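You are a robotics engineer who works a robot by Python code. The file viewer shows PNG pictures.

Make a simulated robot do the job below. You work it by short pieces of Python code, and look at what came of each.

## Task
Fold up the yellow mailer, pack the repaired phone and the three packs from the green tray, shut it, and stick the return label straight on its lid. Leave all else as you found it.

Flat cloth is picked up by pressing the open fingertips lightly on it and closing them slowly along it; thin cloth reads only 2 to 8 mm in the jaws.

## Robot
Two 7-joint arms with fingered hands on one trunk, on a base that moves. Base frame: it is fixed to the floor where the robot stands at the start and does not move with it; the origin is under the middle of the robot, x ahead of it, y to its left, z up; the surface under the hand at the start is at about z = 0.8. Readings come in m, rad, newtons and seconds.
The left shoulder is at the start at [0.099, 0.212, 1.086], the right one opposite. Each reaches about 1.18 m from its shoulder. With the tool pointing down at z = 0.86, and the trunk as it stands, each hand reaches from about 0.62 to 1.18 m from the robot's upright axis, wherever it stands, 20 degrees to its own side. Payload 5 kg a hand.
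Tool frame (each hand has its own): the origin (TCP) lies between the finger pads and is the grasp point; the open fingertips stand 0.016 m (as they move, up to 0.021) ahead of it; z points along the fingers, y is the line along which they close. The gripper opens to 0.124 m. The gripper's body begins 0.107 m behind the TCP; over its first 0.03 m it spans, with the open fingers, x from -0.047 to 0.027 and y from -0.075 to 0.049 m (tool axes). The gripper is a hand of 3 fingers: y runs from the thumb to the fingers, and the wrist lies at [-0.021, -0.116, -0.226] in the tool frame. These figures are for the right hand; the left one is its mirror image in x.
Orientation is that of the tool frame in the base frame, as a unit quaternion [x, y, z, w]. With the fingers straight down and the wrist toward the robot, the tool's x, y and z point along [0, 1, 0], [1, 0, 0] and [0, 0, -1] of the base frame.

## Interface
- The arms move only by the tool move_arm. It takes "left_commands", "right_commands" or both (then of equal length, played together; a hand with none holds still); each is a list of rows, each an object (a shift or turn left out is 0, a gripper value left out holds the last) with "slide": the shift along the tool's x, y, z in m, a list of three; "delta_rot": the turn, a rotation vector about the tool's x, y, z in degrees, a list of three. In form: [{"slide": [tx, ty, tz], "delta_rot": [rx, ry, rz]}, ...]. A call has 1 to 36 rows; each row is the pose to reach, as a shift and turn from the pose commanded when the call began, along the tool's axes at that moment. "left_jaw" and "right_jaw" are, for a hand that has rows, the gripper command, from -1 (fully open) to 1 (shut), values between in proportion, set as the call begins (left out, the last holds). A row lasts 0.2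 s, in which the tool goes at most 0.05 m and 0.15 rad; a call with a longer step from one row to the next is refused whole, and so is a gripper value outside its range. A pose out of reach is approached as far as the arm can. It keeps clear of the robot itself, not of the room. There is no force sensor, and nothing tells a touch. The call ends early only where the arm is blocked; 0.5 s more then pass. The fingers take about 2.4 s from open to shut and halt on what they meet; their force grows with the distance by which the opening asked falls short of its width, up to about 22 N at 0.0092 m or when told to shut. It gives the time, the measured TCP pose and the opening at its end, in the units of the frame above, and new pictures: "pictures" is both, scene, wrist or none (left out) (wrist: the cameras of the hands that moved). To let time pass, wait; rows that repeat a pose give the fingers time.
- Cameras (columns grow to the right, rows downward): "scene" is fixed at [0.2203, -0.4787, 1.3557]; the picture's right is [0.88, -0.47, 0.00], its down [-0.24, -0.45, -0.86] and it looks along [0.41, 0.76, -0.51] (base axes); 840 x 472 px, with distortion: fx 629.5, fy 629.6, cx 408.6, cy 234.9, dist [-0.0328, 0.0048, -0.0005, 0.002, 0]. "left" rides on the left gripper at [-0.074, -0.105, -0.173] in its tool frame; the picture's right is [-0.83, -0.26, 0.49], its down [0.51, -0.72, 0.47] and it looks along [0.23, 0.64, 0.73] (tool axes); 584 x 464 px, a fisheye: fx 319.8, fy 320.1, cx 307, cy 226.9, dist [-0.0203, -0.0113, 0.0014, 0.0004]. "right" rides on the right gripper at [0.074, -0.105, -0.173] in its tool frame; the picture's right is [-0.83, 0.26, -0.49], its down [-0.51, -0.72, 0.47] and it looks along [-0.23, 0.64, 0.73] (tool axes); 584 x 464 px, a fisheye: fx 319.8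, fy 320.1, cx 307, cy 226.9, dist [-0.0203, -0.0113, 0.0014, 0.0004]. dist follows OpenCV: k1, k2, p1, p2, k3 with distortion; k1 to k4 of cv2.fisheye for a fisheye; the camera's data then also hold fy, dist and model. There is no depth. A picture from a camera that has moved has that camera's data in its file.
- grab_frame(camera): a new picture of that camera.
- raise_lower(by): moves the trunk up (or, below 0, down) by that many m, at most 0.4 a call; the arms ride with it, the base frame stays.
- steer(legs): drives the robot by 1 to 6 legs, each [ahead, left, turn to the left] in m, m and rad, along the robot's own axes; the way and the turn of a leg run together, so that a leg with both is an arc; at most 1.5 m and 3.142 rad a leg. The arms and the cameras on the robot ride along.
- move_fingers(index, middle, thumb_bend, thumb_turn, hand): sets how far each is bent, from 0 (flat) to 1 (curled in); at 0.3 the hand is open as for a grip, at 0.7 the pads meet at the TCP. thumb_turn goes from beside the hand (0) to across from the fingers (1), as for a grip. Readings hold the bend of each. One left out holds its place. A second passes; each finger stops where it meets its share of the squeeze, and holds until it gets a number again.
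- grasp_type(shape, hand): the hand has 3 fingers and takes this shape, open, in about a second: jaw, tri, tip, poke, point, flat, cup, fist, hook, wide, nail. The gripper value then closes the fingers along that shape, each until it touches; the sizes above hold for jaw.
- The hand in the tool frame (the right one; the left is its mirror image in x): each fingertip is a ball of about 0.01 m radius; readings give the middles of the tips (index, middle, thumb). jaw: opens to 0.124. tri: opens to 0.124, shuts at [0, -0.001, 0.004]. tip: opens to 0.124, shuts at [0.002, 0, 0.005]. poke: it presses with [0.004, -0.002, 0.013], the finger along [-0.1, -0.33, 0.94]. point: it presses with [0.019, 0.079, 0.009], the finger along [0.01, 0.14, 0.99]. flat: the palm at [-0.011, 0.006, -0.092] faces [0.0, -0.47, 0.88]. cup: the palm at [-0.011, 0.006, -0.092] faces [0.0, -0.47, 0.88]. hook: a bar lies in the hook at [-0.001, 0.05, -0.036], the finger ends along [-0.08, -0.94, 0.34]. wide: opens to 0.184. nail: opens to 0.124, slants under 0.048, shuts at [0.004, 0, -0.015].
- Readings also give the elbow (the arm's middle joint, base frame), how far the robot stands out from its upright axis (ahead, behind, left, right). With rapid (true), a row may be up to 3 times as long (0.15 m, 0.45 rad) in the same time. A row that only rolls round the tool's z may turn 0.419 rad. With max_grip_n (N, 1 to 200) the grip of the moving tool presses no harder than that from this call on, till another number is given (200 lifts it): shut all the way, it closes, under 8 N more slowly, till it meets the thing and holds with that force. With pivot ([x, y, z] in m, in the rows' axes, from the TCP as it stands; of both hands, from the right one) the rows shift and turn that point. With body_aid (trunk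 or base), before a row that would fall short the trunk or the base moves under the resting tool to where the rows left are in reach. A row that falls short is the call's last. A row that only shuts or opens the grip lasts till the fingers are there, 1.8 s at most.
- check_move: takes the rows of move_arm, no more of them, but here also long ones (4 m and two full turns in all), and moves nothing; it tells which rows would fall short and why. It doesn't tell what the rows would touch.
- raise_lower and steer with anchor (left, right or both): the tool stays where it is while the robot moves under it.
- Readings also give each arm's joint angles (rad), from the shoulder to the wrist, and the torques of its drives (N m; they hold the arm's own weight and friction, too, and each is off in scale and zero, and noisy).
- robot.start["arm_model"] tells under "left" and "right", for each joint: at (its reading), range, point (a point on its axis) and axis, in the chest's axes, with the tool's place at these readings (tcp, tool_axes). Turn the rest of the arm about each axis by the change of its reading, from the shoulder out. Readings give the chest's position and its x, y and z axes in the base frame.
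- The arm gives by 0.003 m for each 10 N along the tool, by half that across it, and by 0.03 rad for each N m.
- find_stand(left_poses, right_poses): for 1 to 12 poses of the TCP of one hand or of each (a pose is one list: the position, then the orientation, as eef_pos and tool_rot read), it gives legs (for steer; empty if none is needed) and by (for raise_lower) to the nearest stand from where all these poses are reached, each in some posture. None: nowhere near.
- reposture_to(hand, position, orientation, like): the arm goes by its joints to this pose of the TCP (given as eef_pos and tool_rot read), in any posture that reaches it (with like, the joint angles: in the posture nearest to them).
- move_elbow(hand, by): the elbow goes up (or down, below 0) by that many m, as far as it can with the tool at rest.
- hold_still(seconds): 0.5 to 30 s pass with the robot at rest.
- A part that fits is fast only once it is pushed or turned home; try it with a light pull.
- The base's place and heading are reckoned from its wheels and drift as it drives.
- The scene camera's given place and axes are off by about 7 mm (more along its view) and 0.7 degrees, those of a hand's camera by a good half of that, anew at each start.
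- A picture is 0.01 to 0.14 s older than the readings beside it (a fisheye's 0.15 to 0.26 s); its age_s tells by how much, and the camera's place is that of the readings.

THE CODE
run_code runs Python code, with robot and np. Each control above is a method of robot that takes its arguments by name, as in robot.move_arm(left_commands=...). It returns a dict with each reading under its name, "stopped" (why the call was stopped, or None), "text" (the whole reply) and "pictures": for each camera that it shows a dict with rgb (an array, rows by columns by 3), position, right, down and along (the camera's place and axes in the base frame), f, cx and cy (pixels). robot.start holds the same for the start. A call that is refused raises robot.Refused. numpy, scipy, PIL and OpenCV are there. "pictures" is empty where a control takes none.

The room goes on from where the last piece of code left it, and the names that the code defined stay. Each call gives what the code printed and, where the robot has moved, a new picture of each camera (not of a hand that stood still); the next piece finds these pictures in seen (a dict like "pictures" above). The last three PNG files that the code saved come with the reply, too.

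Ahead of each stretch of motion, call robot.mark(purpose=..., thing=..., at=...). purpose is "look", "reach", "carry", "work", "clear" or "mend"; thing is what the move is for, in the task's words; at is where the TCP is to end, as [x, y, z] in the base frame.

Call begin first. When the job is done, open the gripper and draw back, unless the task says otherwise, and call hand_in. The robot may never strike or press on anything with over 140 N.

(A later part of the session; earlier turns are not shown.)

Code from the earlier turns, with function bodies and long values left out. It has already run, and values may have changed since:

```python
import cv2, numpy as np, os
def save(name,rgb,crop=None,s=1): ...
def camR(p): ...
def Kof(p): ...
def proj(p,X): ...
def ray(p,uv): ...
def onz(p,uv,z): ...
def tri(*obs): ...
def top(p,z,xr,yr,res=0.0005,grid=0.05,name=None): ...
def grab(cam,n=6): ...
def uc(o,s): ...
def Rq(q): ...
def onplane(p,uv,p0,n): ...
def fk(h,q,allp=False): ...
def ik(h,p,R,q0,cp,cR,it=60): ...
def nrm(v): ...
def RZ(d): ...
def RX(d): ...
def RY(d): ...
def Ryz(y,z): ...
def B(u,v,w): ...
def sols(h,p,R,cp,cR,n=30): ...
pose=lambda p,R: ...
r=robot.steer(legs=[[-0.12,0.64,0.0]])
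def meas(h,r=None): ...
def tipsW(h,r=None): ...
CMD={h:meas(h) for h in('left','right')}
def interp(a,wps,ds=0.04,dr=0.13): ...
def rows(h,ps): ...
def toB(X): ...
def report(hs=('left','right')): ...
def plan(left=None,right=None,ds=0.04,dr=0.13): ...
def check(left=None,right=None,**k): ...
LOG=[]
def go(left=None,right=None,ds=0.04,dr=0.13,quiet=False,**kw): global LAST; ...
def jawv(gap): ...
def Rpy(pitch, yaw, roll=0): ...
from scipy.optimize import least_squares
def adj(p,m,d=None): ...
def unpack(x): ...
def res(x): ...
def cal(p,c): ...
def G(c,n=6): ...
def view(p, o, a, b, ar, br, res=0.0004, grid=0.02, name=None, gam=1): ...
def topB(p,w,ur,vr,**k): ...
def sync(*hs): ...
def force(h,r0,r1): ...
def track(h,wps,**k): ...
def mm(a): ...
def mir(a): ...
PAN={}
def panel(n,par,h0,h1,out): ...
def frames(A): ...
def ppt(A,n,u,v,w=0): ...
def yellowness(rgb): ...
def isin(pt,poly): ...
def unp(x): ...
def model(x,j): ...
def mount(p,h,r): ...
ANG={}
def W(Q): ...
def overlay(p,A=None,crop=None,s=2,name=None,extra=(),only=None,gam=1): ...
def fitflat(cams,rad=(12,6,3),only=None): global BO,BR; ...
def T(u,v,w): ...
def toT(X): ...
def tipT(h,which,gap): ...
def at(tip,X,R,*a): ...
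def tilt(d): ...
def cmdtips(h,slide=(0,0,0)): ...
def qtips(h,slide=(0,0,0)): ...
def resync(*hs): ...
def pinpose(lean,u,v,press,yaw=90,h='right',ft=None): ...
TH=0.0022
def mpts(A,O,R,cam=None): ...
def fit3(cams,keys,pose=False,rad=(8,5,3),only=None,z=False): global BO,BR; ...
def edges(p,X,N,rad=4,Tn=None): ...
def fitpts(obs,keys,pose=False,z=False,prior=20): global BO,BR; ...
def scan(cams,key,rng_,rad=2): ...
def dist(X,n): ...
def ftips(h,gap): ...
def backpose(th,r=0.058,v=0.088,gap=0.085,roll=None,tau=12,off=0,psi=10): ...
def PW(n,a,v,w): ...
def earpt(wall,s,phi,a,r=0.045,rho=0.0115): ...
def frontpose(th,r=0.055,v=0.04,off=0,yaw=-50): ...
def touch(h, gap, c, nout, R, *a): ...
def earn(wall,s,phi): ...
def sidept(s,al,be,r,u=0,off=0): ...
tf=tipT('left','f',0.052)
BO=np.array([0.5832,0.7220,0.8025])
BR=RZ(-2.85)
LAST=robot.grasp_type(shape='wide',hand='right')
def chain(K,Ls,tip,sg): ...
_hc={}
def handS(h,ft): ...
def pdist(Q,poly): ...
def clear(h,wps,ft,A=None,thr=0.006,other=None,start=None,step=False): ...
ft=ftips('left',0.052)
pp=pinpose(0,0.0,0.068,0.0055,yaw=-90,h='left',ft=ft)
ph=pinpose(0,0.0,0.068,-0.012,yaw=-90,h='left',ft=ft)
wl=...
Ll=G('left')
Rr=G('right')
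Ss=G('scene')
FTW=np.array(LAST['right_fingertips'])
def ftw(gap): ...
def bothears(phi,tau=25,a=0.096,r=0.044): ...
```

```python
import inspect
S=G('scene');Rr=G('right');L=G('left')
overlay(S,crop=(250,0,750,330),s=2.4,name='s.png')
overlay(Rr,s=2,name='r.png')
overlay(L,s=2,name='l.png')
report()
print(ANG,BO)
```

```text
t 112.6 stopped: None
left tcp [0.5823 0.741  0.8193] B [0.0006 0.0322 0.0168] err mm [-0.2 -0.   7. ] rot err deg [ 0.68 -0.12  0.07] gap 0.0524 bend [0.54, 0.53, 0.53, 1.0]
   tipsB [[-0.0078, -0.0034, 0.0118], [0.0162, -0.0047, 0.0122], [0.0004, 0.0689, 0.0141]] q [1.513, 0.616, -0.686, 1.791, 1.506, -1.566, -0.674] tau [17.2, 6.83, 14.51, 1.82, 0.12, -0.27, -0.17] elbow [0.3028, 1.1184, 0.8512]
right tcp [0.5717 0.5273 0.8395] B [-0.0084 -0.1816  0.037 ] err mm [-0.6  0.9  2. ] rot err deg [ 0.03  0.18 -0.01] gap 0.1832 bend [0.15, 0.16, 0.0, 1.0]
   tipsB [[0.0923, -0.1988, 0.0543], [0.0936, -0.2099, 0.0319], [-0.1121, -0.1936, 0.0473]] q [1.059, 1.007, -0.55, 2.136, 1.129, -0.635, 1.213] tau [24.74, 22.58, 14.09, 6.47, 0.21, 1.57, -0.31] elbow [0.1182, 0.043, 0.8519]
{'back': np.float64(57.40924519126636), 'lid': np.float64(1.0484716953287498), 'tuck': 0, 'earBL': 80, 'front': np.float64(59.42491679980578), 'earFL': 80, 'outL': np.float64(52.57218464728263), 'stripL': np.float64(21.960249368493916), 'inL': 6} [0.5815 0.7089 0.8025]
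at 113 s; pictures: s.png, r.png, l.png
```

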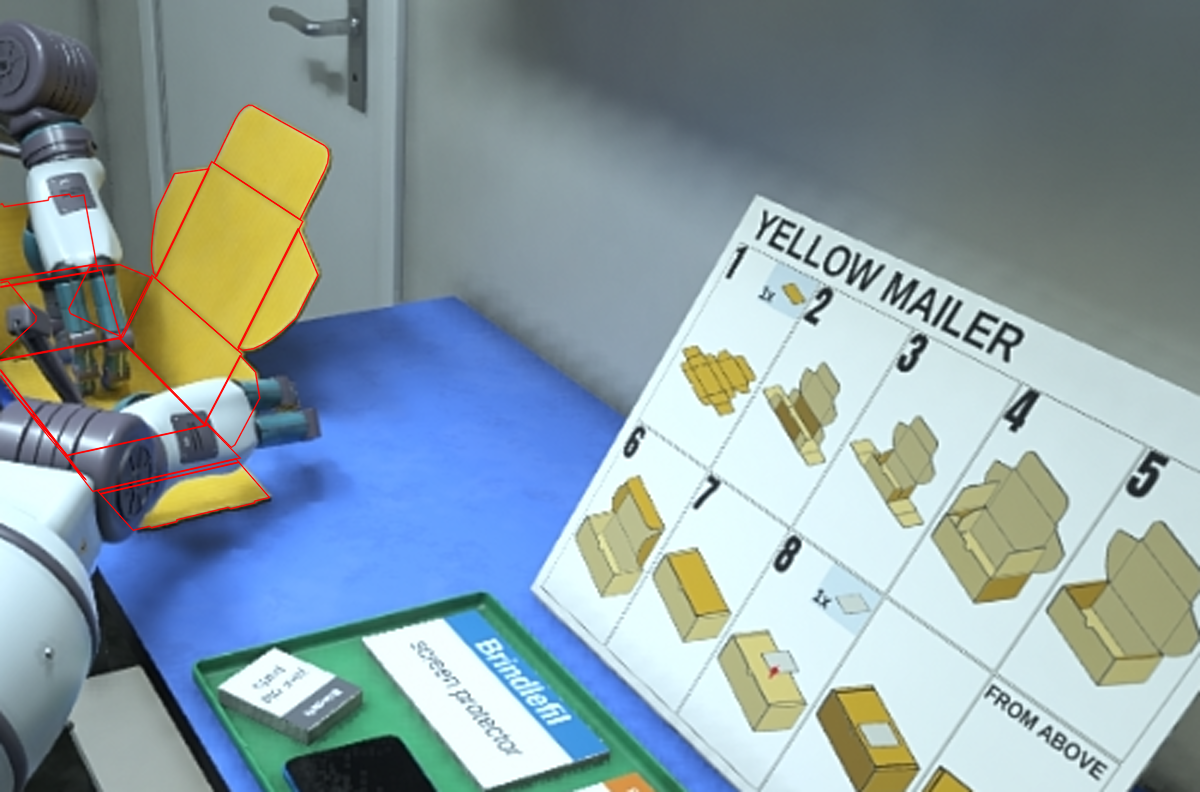

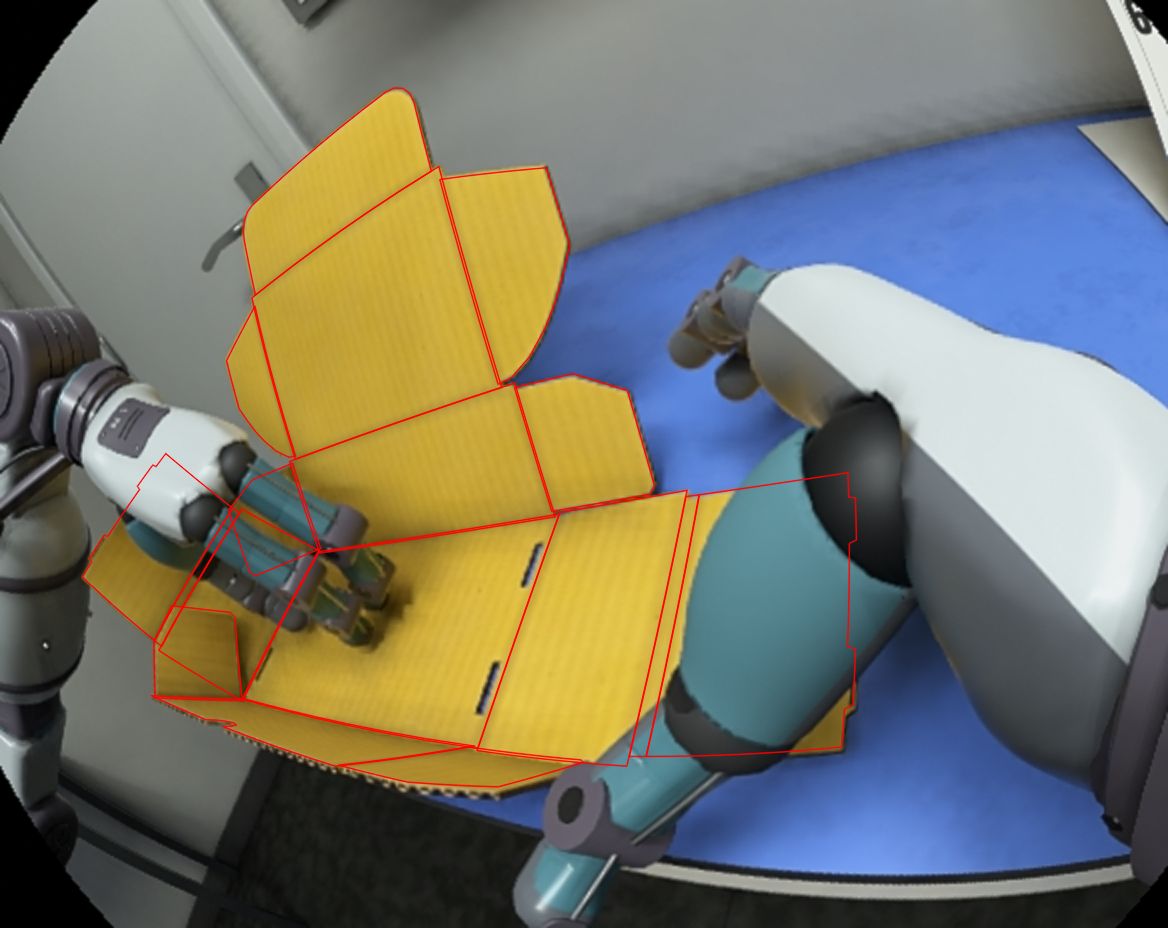

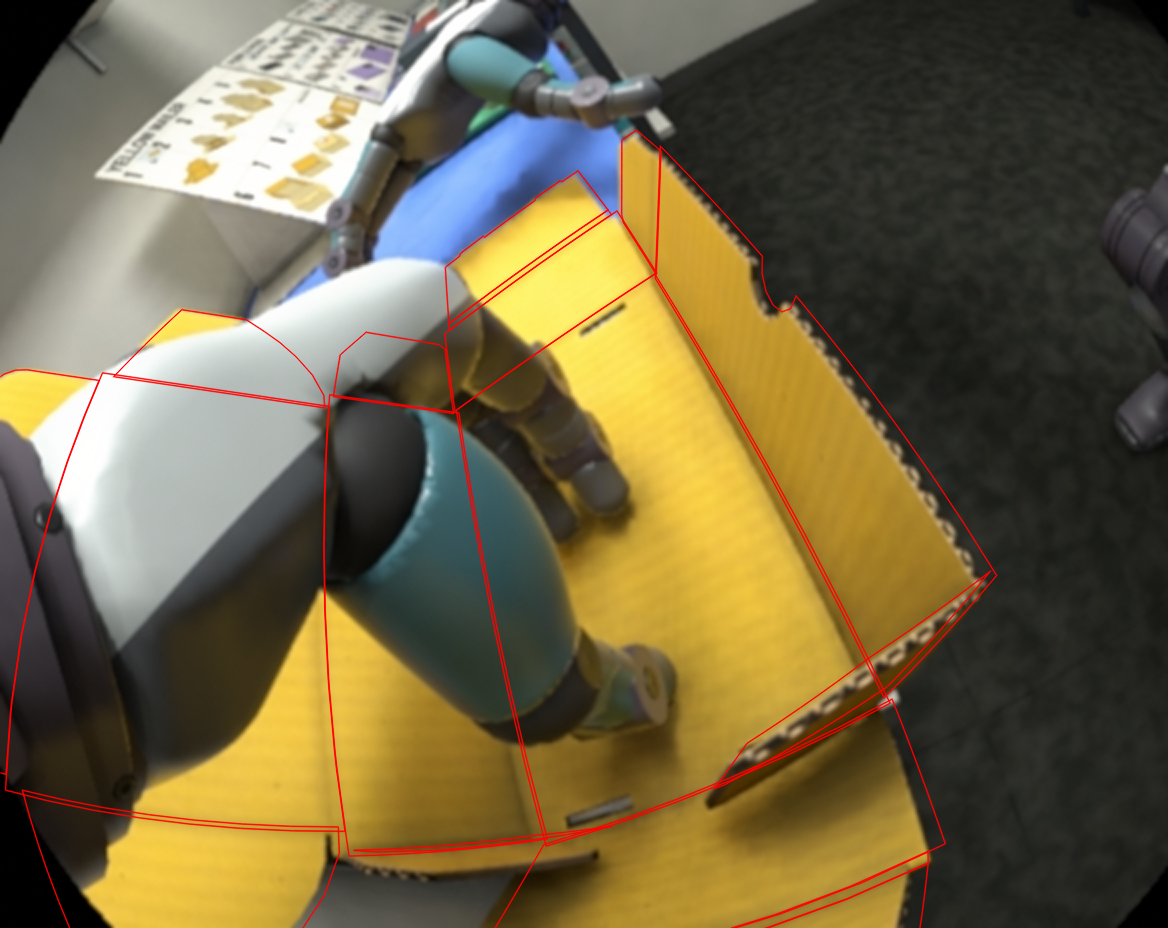

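```python
oth=('left',meas('left'),np.array(LAST['left_fingertips']))
for phi in [0,10,20,40,60,80,100,120,140,160,170]:
    p,R,g=bothears(phi)
    A=dict(ANG);A['earFR']=phi;A['earBR']=phi
    print(phi,toB(p).round(4),round(g,4),end=' ')
    clear('right',[(p,R)],ftw(g),A,thr=0.005,other=oth)
print({k:(PAN[k]['out']*1000).round(0).tolist() for k in ['earFR','earBR']})
```

```text
0 [ 0.0032 -0.14    0.0186] 0.1642 0 [('index2', 'earBR', -7), ('thumb2', 'earFR', -6), ('middletip', 'table', 0)]
10 [ 0.0037 -0.1465  0.025 ] 0.1516 0 [('thumb2', 'earFR', -4), ('index2', 'earBR', -4), ('middletip', 'table', 4)]
20 [ 0.0041 -0.1504  0.0308] 0.1389 0 [('thumbtip', 'earFR', -3), ('indextip', 'earBR', 0)]
40 [ 0.0052 -0.1498  0.0402] 0.1148 0 [('indextip', 'earBR', 0), ('thumbtip', 'earFR', 0)]
60 [ 0.0067 -0.1411  0.0467] 0.0956 0 [('indextip', 'earBR', -1), ('thumbtip', 'earFR', 0)]
80 [ 0.0068 -0.1293  0.0513] 0.0804 0 [('indextip', 'earBR', -2), ('thumbtip', 'earFR', 2)]
100 [-0.0031 -0.1136  0.0536] 0.0537 0 [('indextip', 'earBR', -1), ('thumbtip', 'earFR', 1)]
120 [-0.0009 -0.0968  0.0528] 0.0607 0 [('indextip', 'earBR', 0), ('thumbtip', 'earFR', 0)]
140 [-0.0007 -0.0824  0.0494] 0.0726 0 [('middletip', 'earBR', 0), ('thumbtip', 'earFR', 0)]
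160 [-0.0024 -0.0713  0.0437] 0.0887 0 [('middletip', 'earBR', 0), ('thumbtip', 'earFR', 0)]
170 [-0.003  -0.0673  0.0402] 0.0993 0 [('middle2', 'earBR', -1), ('thumbtip', 'earFR', 0), ('middle2', 'back', 3)]
{'earFR': [[-64.0, -105.0], [-64.0, -160.0], [-68.0, -163.0], [-112.0, -163.0], [-126.0, -139.0], [-128.0, -105.0]], 'earBR': [[64.0, -105.0], [64.0, -160.0], [68.0, -163.0], [112.0, -163.0], [126.0, -139.0], [128.0, -105.0]]}
at 113 s; pictures: none, as the robot has not moved
```

```python
jw=lambda g:float(np.clip(1-2*g/0.184,-1,1))
p20,Re,_=bothears(20)
robot.mark(purpose='work',thing='mailer: right ears',at=bothears(160)[0].tolist())
r0=LAST
go(right=[(B(0.003,-0.148,0.027),Re,0.02)],quiet=True)
go(right=[bothears(f)[:2] for f in (20,30,40,50,60)],right_jaw=jw(0.096),max_grip_n=12)
print(LAST['right_fingertips'],ftw(LAST['right_finger_gap']).round(4))
ANG['earFR']=60;ANG['earBR']=60
S=G('scene');Rr=G('right');L=G('left')
overlay(Rr,s=2,name='r.png');overlay(L,s=2,name='l.png')
```

```text
t 115.6 stopped: None
right tcp [0.5858 0.5671 0.8508] B [ 0.0054 -0.1417  0.0483] err mm [-1.3 -0.6  1.6] rot err deg [-0.    0.22  0.09] gap 0.1574 bend [0.21, 0.27, 0.0, 1.0]
   tipsB [[0.0978, -0.1494, 0.0601], [0.0841, -0.147, 0.0334], [-0.0811, -0.1476, 0.0514]] q [1.108, 0.911, -0.583, 2.087, 1.185, -0.621, 1.166] tau [26.64, 19.62, 14.03, 7.4, 0.16, 1.56, -0.38] elbow [0.1441, 0.0729, 0.8244]
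[[0.0077, 0.0923, -0.0122], [-0.0155, 0.0788, 0.0013], [0.0001, -0.0865, -0.0064]] [[ 0.0085  0.0882 -0.0057]
 [-0.016   0.0882 -0.0057]
 [ 0.     -0.0887 -0.0067]]
at 116 s; pictures: scene, right, r.png, l.png
```

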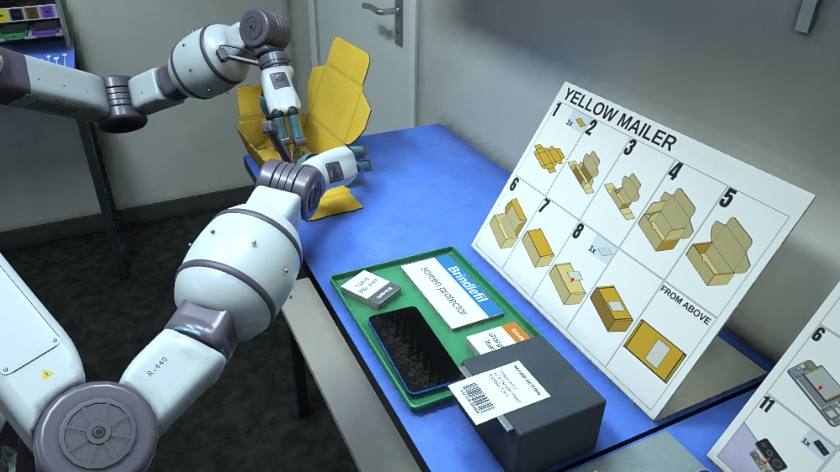

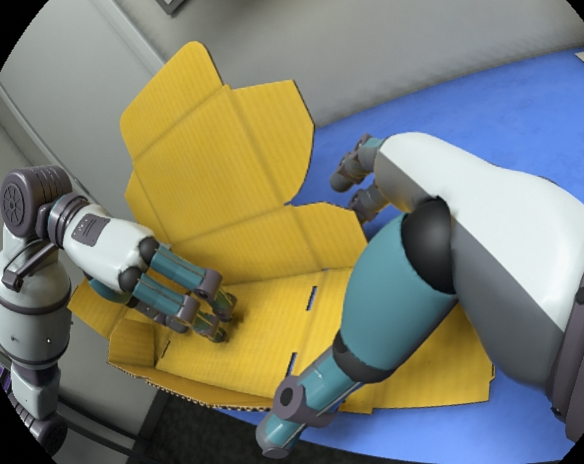

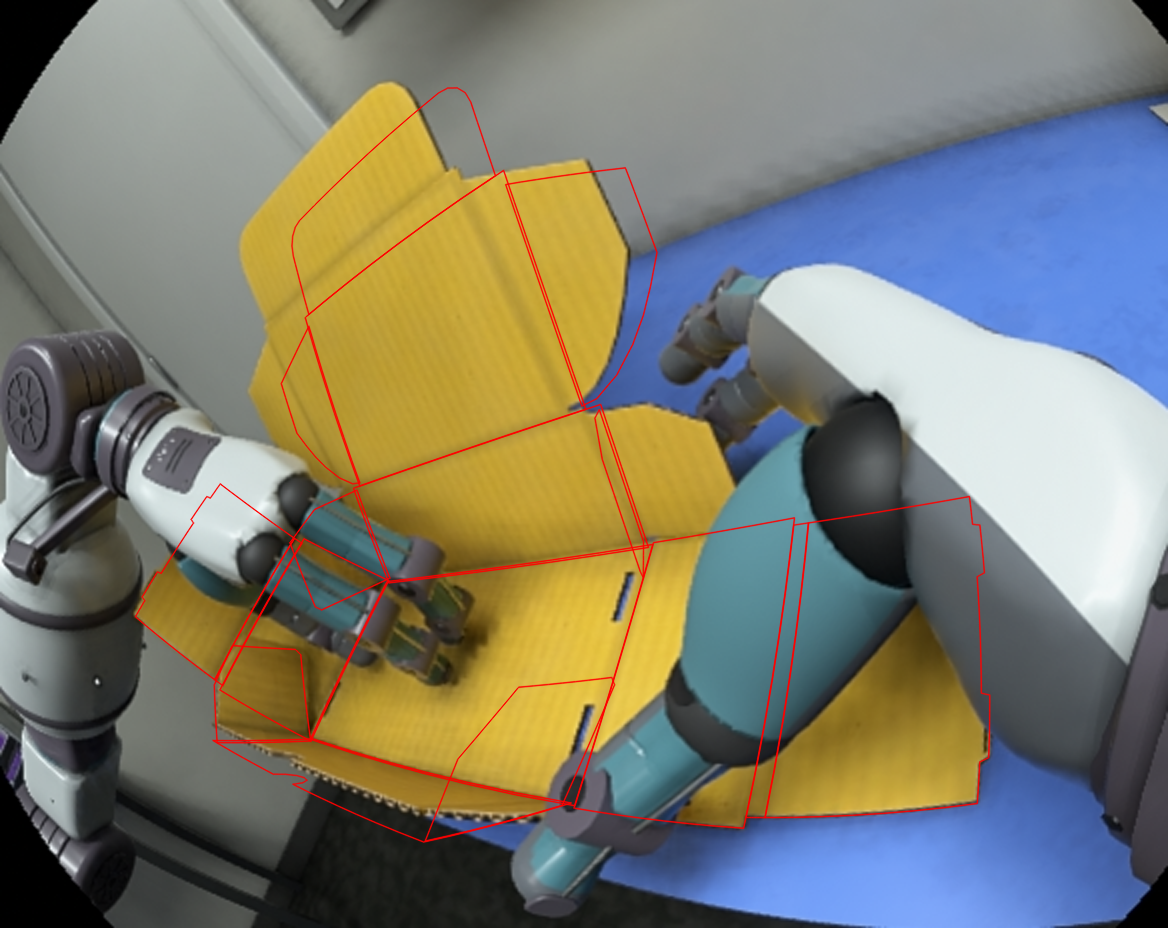

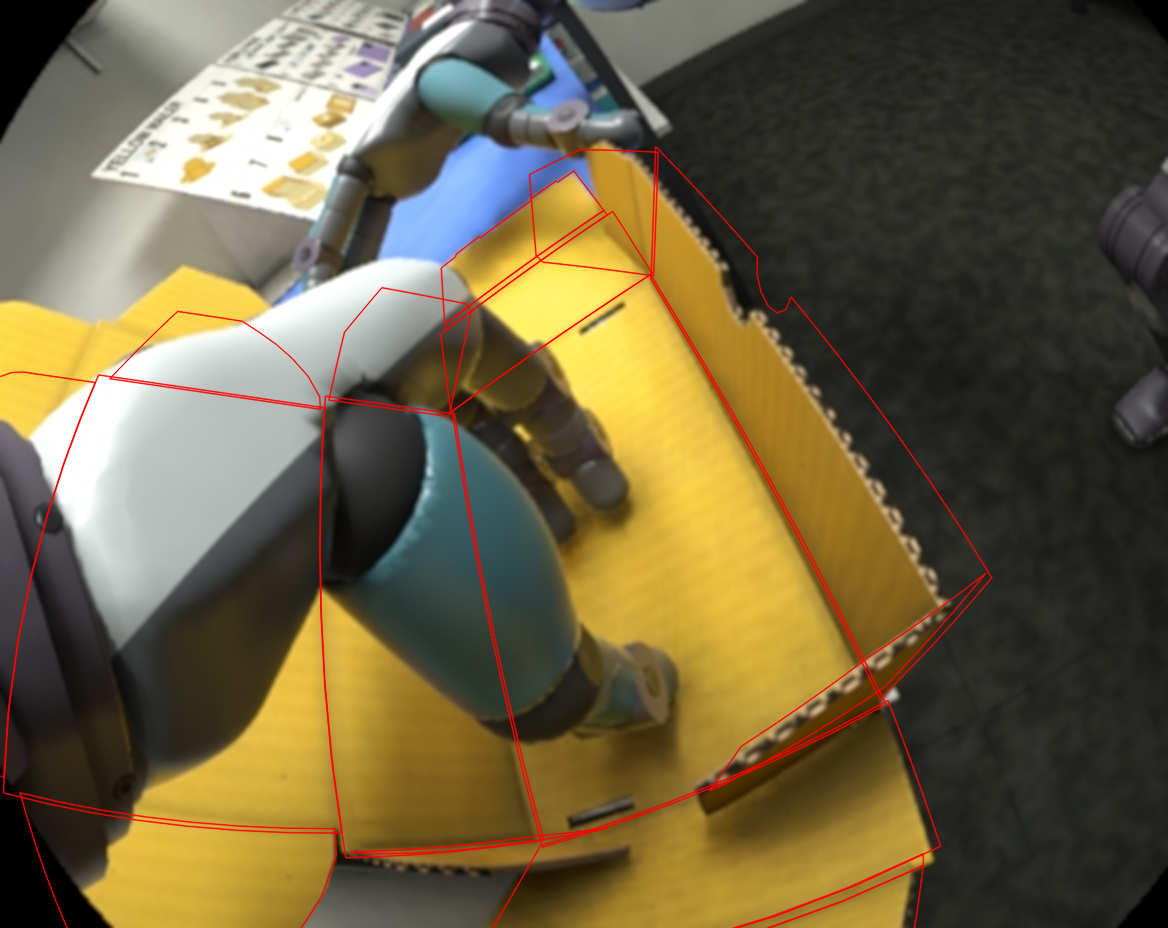

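```python
r=robot.grab_frame('right');print(r.keys());print(r['text'][:1500])
ANG['earFR']=15;ANG['earBR']=15
cams=[S,Rr,L]
scan(cams,'back',range(56,76,1));scan(cams,'front',range(56,76,1))
scan(cams,'earBR',range(0,50,4));scan(cams,'earFR',range(0,50,4))
overlay(Rr,s=2,name='r.png');overlay(L,s=2,name='l.png')
```

```text
Traceback (most recent call last):
  File "code67", line 1, in <module>
    r=robot.grab_frame('right');print(r.keys());print(r['text'][:1500])
TypeError: Robot.__getattr__.<locals>.call() takes 0 positional arguments but 1 was given
at 116 s; pictures: none, as the robot has not moved
```

```python
r=robot.grab_frame(camera='right');print(r.keys());print(r['text'][:1500])
ANG['earFR']=15;ANG['earBR']=15
cams=[S,Rr,L]
scan(cams,'back',range(56,76,1));scan(cams,'front',range(56,76,1))
scan(cams,'earBR',range(0,50,4));scan(cams,'earFR',range(0,50,4))
overlay(Rr,s=2,name='r.png');overlay(L,s=2,name='l.png')
print(LAST['text'])
```

```text
dict_keys(['stopped', 'text', 'taken', 'pictures'])
taken
back 68.0 [330, 328, 331, 336, 341, 347, 359, 362, 390, 422, 457, 570, 580, 519, 408, 365, 349, 310, 306, 311]
front 67.0 [542, 551, 563, 579, 578, 588, 594, 599, 602, 602, 626, 650, 646, 635, 616, 576, 568, 565, 565, 563]
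earBR 8.0 [656, 659, 663, 653, 651, 648, 646, 646, 646, 647, 645, 645, 645]
earFR 8.0 [650, 651, 664, 664, 664, 663, 662, 660, 656, 657, 657, 657, 656]
clock: 115.6
left_eef_pos: [0.5823, 0.7407, 0.8197]
left_tool_rot: [1.0, -0.002, 0.003, 0.0]
left_finger_gap: 0.0515
left_shape: jaw
left_bend: [0.53, 0.53, 0.55, 1.0]
left_fingertips: [[-0.0093, 0.0372, 0.0047], [0.0165, 0.0345, 0.0051], [0.0006, -0.0372, 0.0039]]
left_joint angles: [1.517, 0.614, -0.688, 1.791, 1.504, -1.567, -0.674]
left_joint torques: [19.0, 6.7, 15.48, 3.44, 0.13, -0.82, -0.1]
left_elbow: [0.3011, 1.1173, 0.8527]
right_eef_pos: [0.5858, 0.5671, 0.8508]
right_tool_rot: [0.599, 0.594, 0.38, -0.38]
right_finger_gap: 0.1574
right_shape: wide
right_bend: [0.21, 0.27, 0.0, 1.0]
right_fingertips: [[0.0077, 0.0923, -0.0122], [-0.0155, 0.0788, 0.0013], [0.0001, -0.0865, -0.0064]]
right_joint angles: [1.108, 0.911, -0.583, 2.087, 1.185, -0.621, 1.166]
right_joint torques: [26.64, 19.62, 14.03, 7.4, 0.16, 1.56, -0.38]
right_elbow: [0.1441, 0.0729, 0.8244]
right joints allow a turn about the tool's z of: [2.269, -0.175]
trunk travel left (down, up): [-0.275, 0.288]
robot x, y, heading: [-0.1244, 0.6457, 0.001]
stands out: [0.814, 0.298, 0.565, 0.675]
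chest position: [-0.042, 0.6485, 1.0979]
chest axes: [[0.8079, 0.0027, -0.5893], [-0.0031, 1.0, 0.0003], [0.5893, 0.0016, 0.8079]]
at 116 s; pictures: r.png, l.png
```

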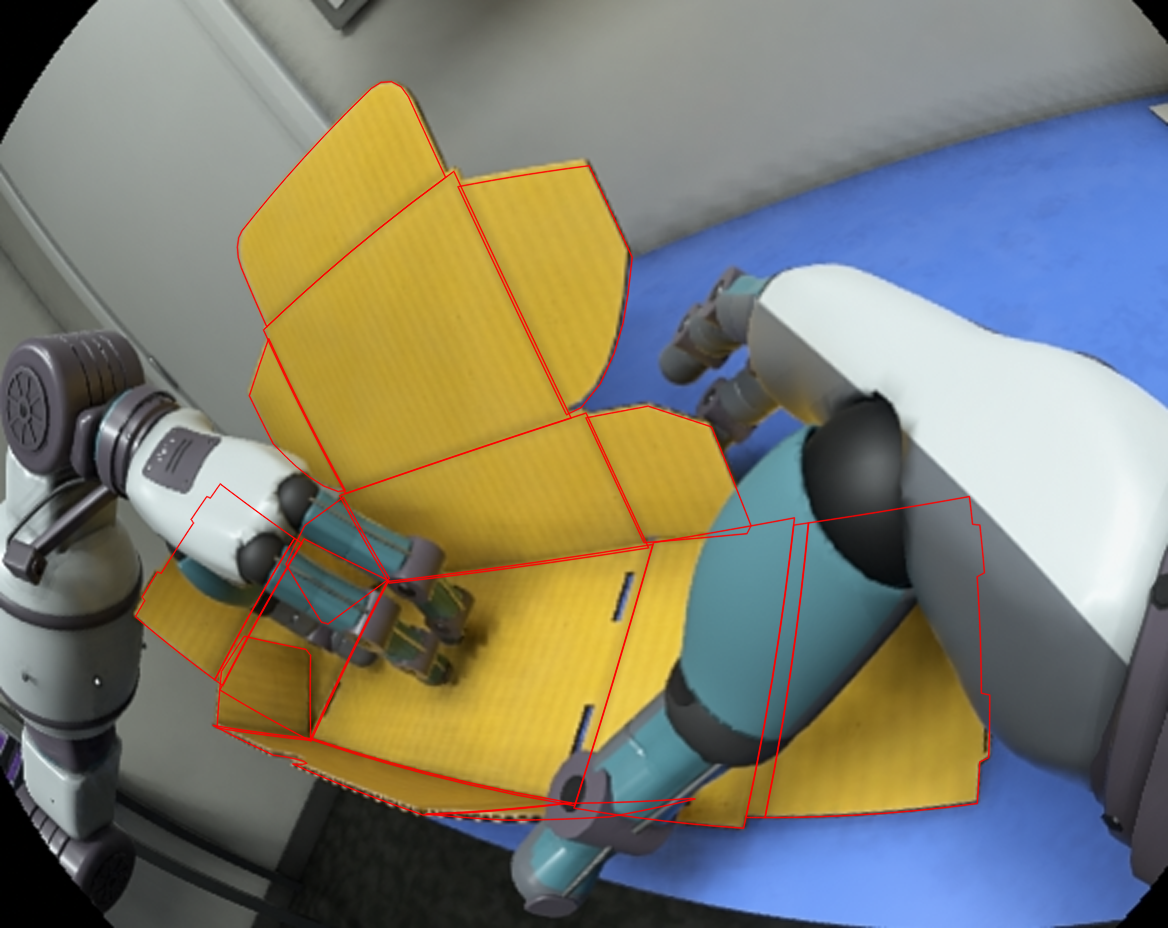

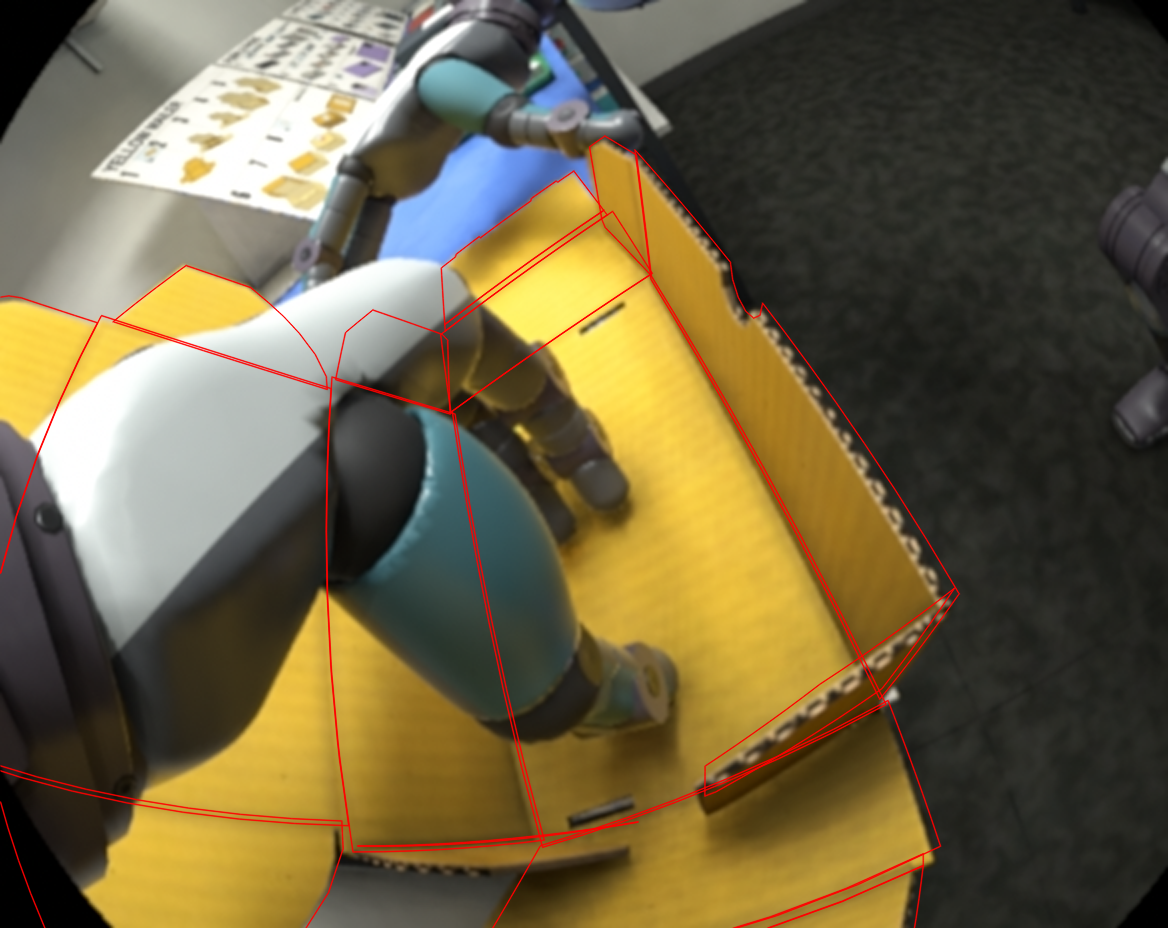

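```python
LAST=robot.move_fingers(index=0.40,middle=0.40,thumb_bend=0.40,hand='right');LOG.append(LAST)
report()
print(LAST['right_fingertips'],LAST['right_shape'])
S=G('scene');Rr=G('right');L=G('left');cams=[S,Rr,L]
scan(cams,'back',range(56,90,1));scan(cams,'front',range(56,90,1))
scan(cams,'earBR',range(0,90,4));scan(cams,'earFR',range(0,90,4))
overlay(Rr,s=2,name='r.png');overlay(L,s=2,name='l.png')
```

```text
t 116.7 stopped: None
left tcp [0.5822 0.7405 0.8195] B [0.0005 0.0317 0.017 ] err mm [-0.3 -0.5  7.2] rot err deg [ 0.57 -0.23  0.08] gap 0.0524 bend [0.53, 0.53, 0.53, 1.0]
   tipsB [[-0.0073, -0.0045, 0.012], [0.0171, -0.0028, 0.0121], [0.001, 0.0688, 0.013]] q [1.515, 0.614, -0.686, 1.791, 1.506, -1.567, -0.675] tau [17.69, 6.75, 15.77, 3.07, 0.1, -0.96, -0.3] elbow [0.3011, 1.1173, 0.8527]
right tcp [0.5873 0.5682 0.8503] B [ 0.0069 -0.1406  0.0478] err mm [0.2 0.5 1.1] rot err deg [ 0.11 -0.03  0.03] gap 0.1508 bend [0.26, 0.31, 0.09, 0.99]
   tipsB [[0.091, -0.141, 0.0584], [0.0784, -0.1447, 0.0325], [-0.0735, -0.1449, 0.0454]] q [1.108, 0.909, -0.581, 2.087, 1.182, -0.618, 1.166] tau [26.75, 19.36, 13.81, 7.54, 0.35, 1.69, -0.25] elbow [0.1441, 0.0729, 0.8244]
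[[0.0094, 0.0841, -0.0048], [-0.0157, 0.0715, 0.0027], [-0.0039, -0.0804, -0.0029]] fingers
back 73.0 [310, 315, 318, 323, 328, 329, 323, 319, 329, 338, 340, 344, 365, 396, 420, 473, 584, 597, 541, 438, 371, 329, 325, 314, 316, 318, 320, 320, 314, 304, 293, 293, 298, 293]
front 79.0 [553, 557, 563, 579, 580, 580, 583, 588, 588, 591, 594, 597, 599, 600, 605, 606, 609, 615, 622, 649, 677, 693, 700, 724, 700, 693, 682, 670, 661, 657, 649, 640, 634, 630]
earBR 8.0 [715, 721, 724, 714, 713, 709, 708, 707, 706, 707, 707, 706, 707, 707, 706, 706, 707, 707, 707, 707, 710, 711, 708]
earFR 12.0 [715, 718, 724, 726, 722, 718, 716, 716, 715, 715, 715, 714, 714, 713, 714, 722, 726, 723, 722, 721, 717, 716, 719]
at 117 s; pictures: scene, right, r.png, l.png
```

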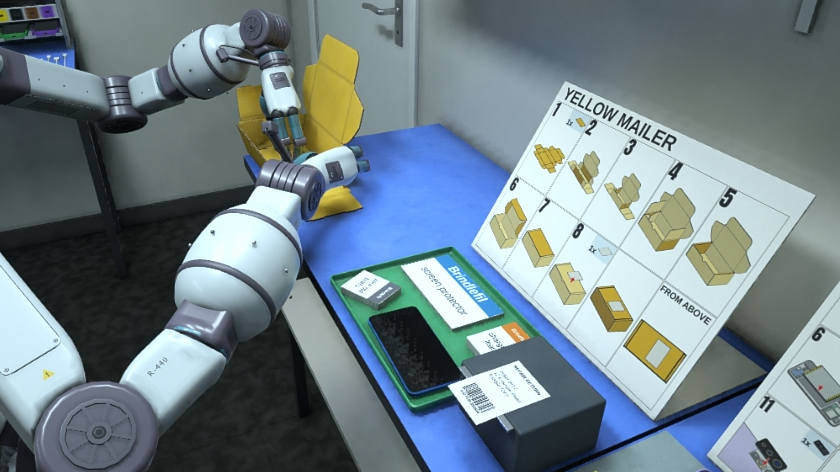

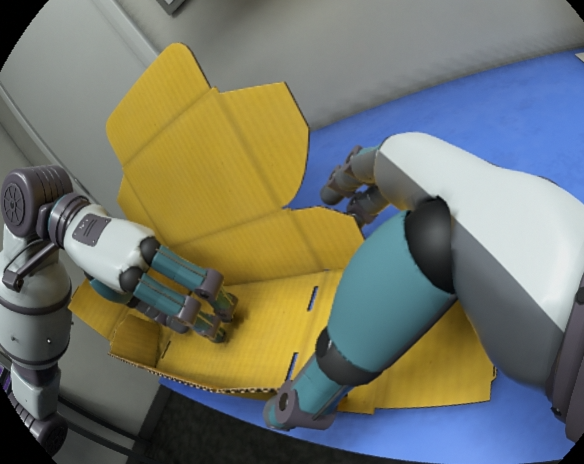

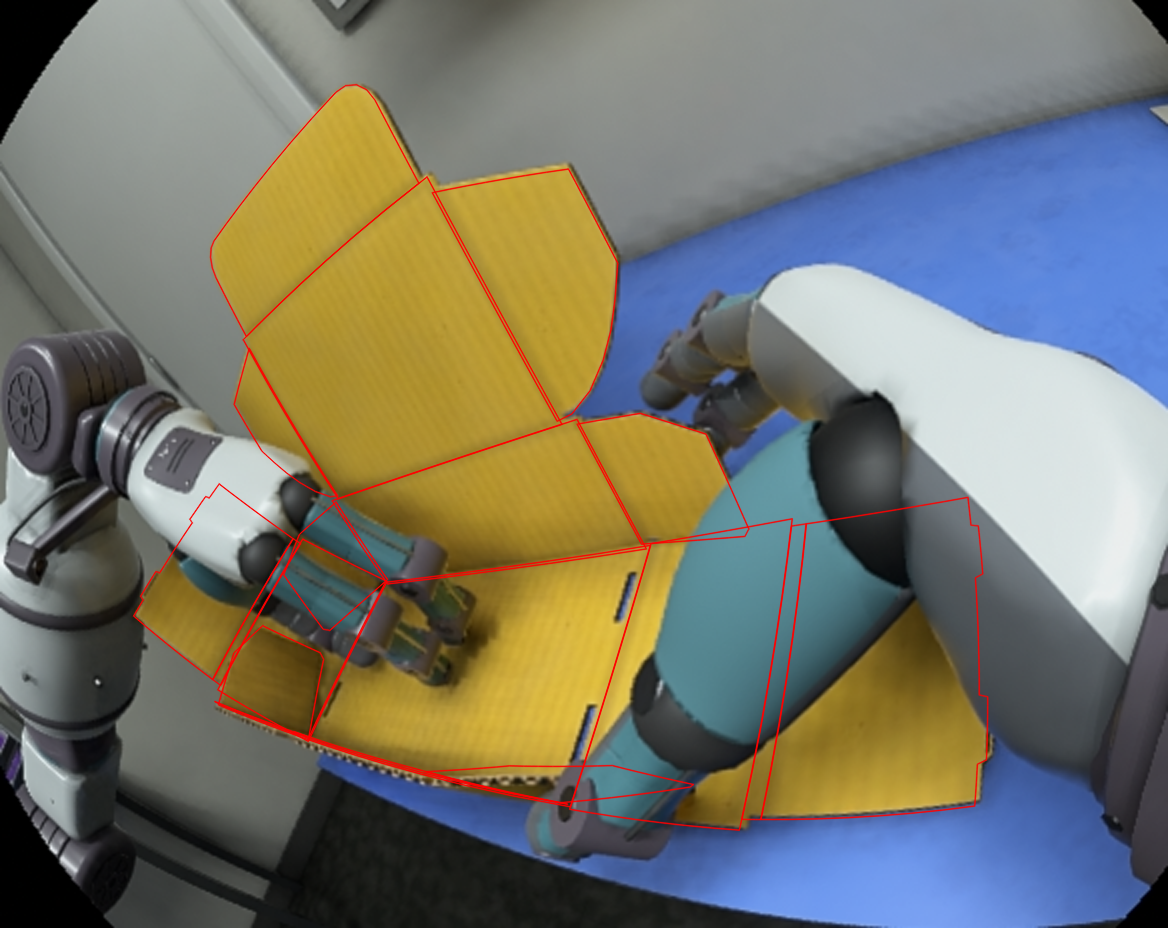

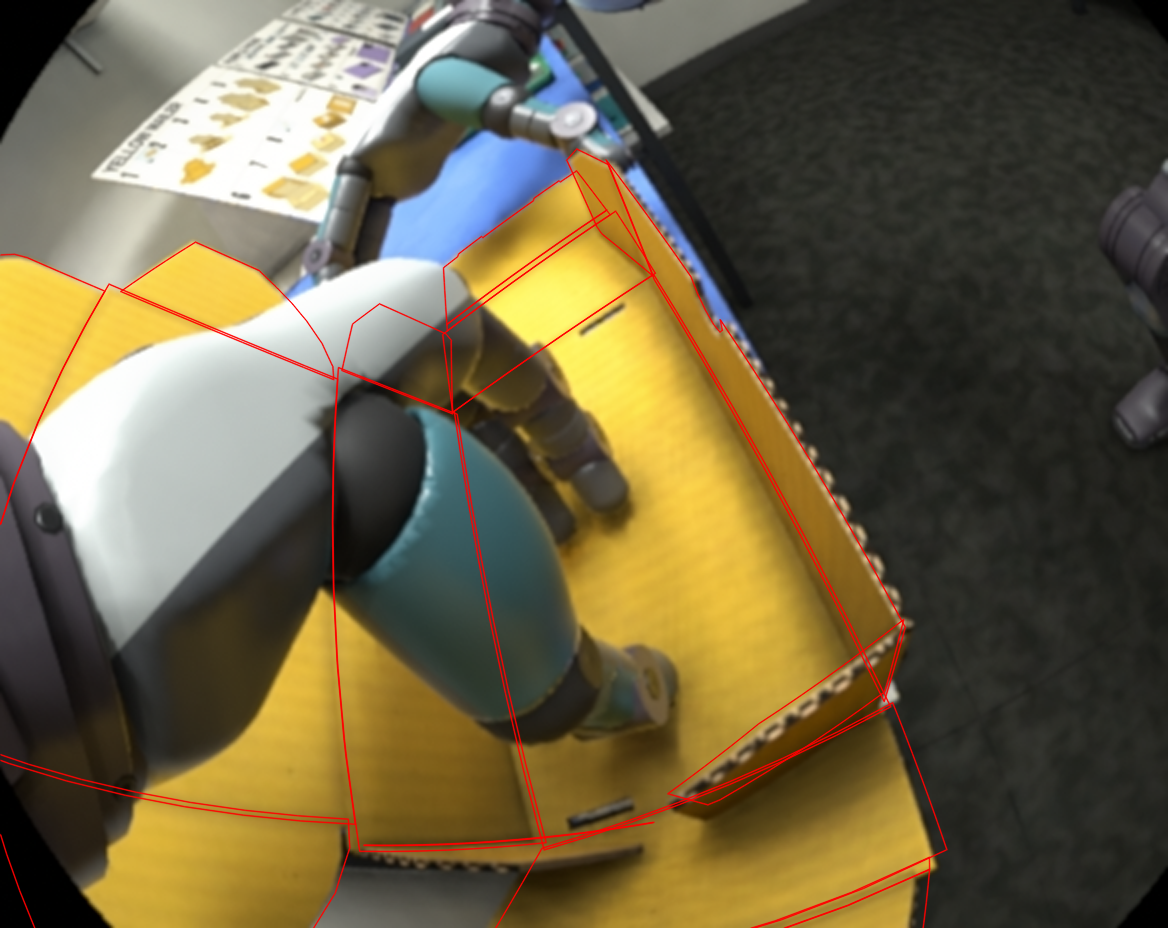

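```python
go(right=[(B(0.004,-0.140,0.039),Re,0.002)],right_jaw=1,max_grip_n=200)
print(LAST['right_fingertips'],LAST['right_shape'])
S=G('scene');Rr=G('right');L=G('left');cams=[S,Rr,L]
scan(cams,'back',range(56,100,1));scan(cams,'front',range(56,100,1))
scan(cams,'earBR',range(0,120,4));scan(cams,'earFR',range(0,120,4))
overlay(Rr,s=2,name='r.png');overlay(L,s=2,name='l.png')
```

```text
t 118.2 stopped: None
right tcp [0.5837 0.568  0.8429] B [ 0.0033 -0.1408  0.0404] err mm [-0.7 -0.8  1.4] rot err deg [-0.    0.03 -0.22] gap 0.1029 bend [0.36, 0.36, 0.38, 0.99]
   tipsB [[0.0662, -0.1339, 0.0453], [0.0646, -0.1423, 0.0245], [-0.0505, -0.136, 0.0378]] q [1.091, 0.909, -0.581, 2.089, 1.171, -0.611, 1.168] tau [25.52, 19.15, 12.27, 7.89, 0.34, 1.27, -0.44] elbow [0.1433, 0.0694, 0.8217]
[[0.0075, 0.0629, 0.0044], [-0.0149, 0.0613, 0.0056], [-0.0004, -0.0538, 0.0053]] wide
back 91.0 [457, 456, 461, 462, 464, 466, 468, 470, 476, 476, 474, 472, 472, 469, 468, 468, 469, 471, 475, 480, 487, 498, 500, 504, 505, 509, 514, 506, 510, 509, 517, 531, 525, 563, 655, 683, 639, 536, 491, 479, 471, 470, 463, 464]
front 87.0 [550, 554, 573, 575, 578, 578, 577, 581, 581, 585, 588, 587, 592, 592, 595, 597, 602, 605, 609, 616, 648, 655, 681, 683, 689, 691, 694, 701, 701, 701, 697, 720, 689, 691, 683, 679, 673, 674, 673, 670, 664, 656, 652, 655]
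earBR 40.0 [719, 719, 720, 721, 721, 722, 720, 721, 721, 722, 727, 727, 725, 725, 726, 725, 724, 723, 723, 723, 723, 722, 722, 722, 722, 724, 726, 726, 725, 724]
earFR 60.0 [730, 725, 722, 727, 721, 725, 720, 720, 720, 720, 718, 718, 722, 725, 728, 732, 730, 728, 728, 726, 722, 722, 721, 719, 719, 719, 719, 721, 720, 719]
at 119 s; pictures: scene, right, r.png, l.png
```

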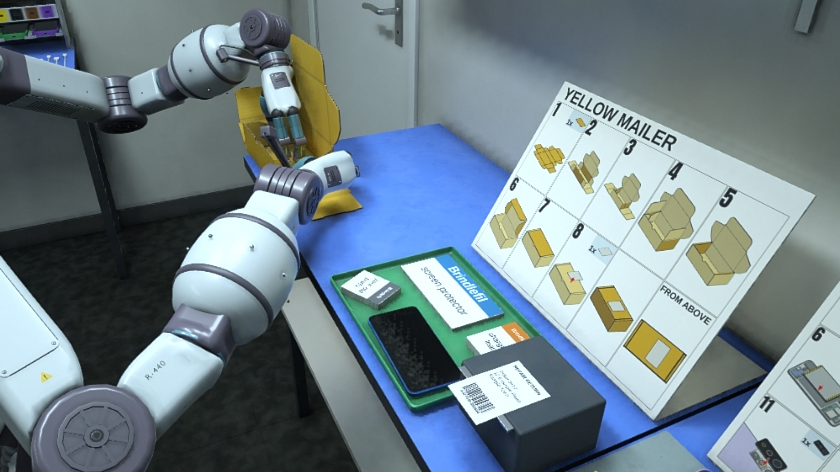

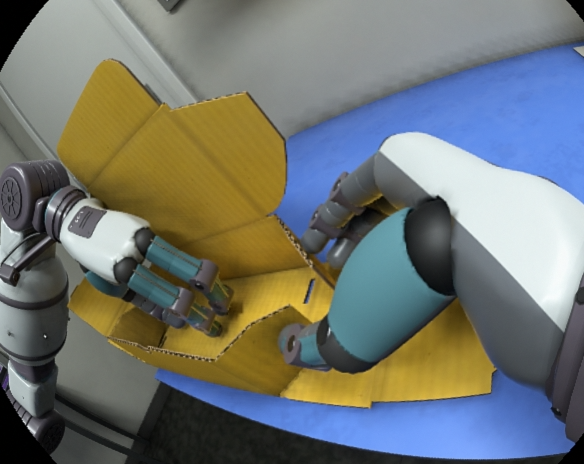

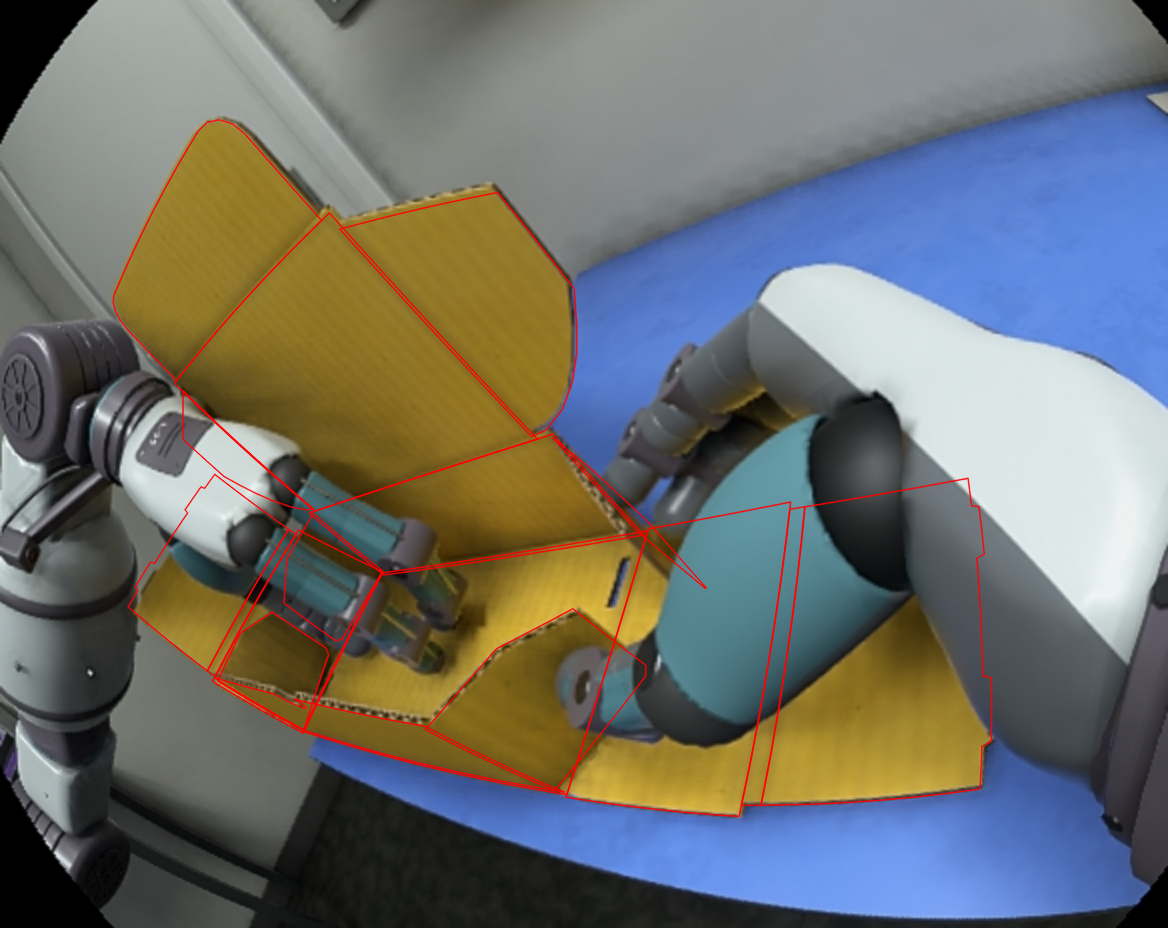

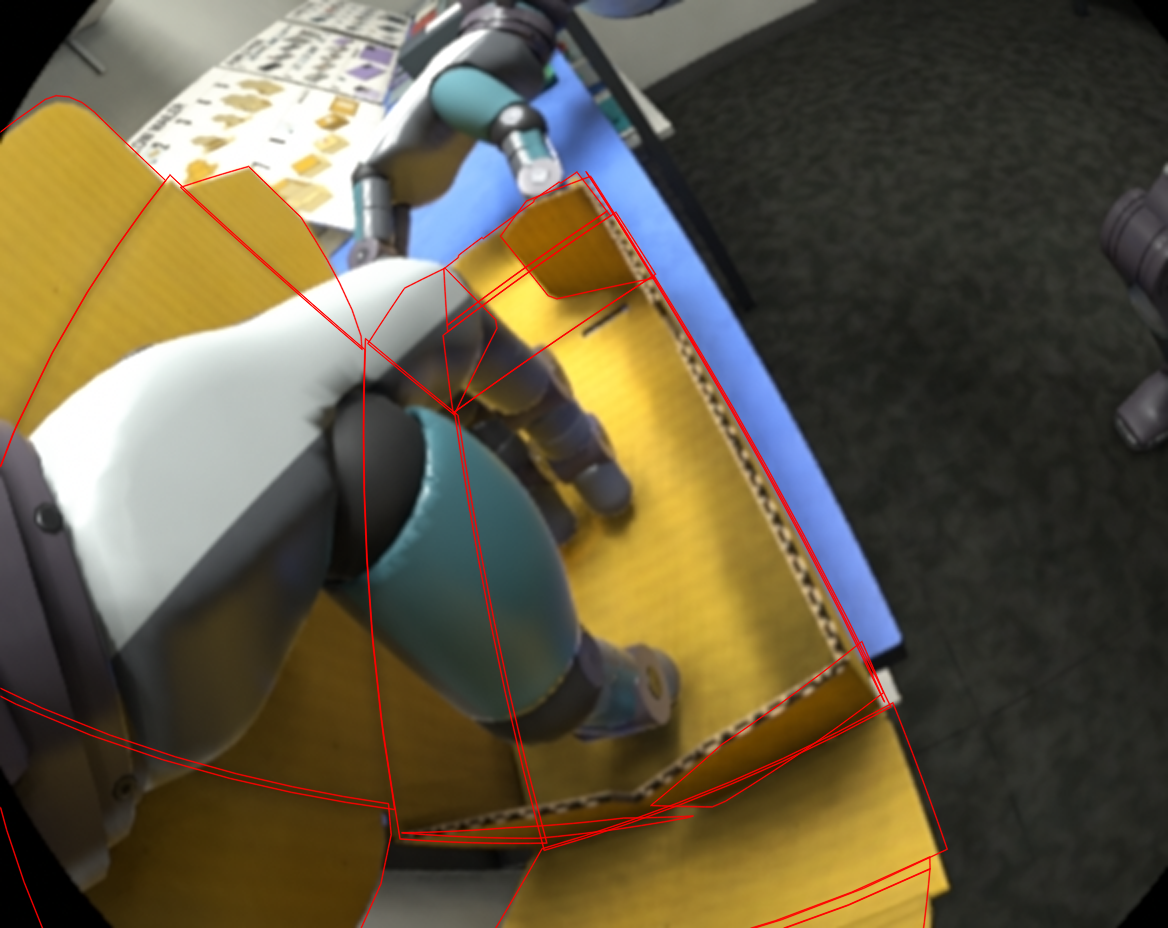

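```python
S=G('scene');Rr=G('right');L=G('left');cams=[S,Rr,L]
scan(cams,'back',range(56,100,1));scan(cams,'front',range(56,100,1))
scan(cams,'earBR',range(0,120,4));scan(cams,'earFR',range(0,120,4))
overlay(Rr,s=2,name='r.png');overlay(L,s=2,name='l.png')
```

```text
back 91.0 [502, 504, 506, 510, 507, 511, 510, 515, 519, 522, 521, 519, 517, 512, 513, 509, 512, 518, 519, 522, 532, 544, 544, 549, 554, 557, 561, 552, 555, 558, 565, 583, 582, 608, 710, 738, 695, 588, 542, 530, 523, 517, 509, 510]
front 87.0 [562, 565, 587, 589, 590, 590, 590, 595, 596, 600, 602, 602, 603, 605, 606, 610, 616, 618, 623, 632, 665, 674, 694, 696, 699, 702, 709, 713, 715, 713, 715, 738, 707, 707, 702, 700, 697, 695, 688, 676, 665, 661, 663, 670]
earBR 56.0 [730, 730, 730, 731, 732, 733, 731, 732, 732, 733, 738, 737, 737, 737, 739, 737, 737, 736, 736, 736, 736, 735, 735, 735, 735, 736, 738, 738, 737, 735]
earFR 60.0 [738, 733, 730, 734, 729, 733, 728, 728, 728, 728, 726, 728, 731, 732, 735, 739, 739, 737, 737, 736, 731, 731, 730, 728, 728, 728, 728, 729, 729, 727]
at 119 s; pictures: r.png, l.png
```

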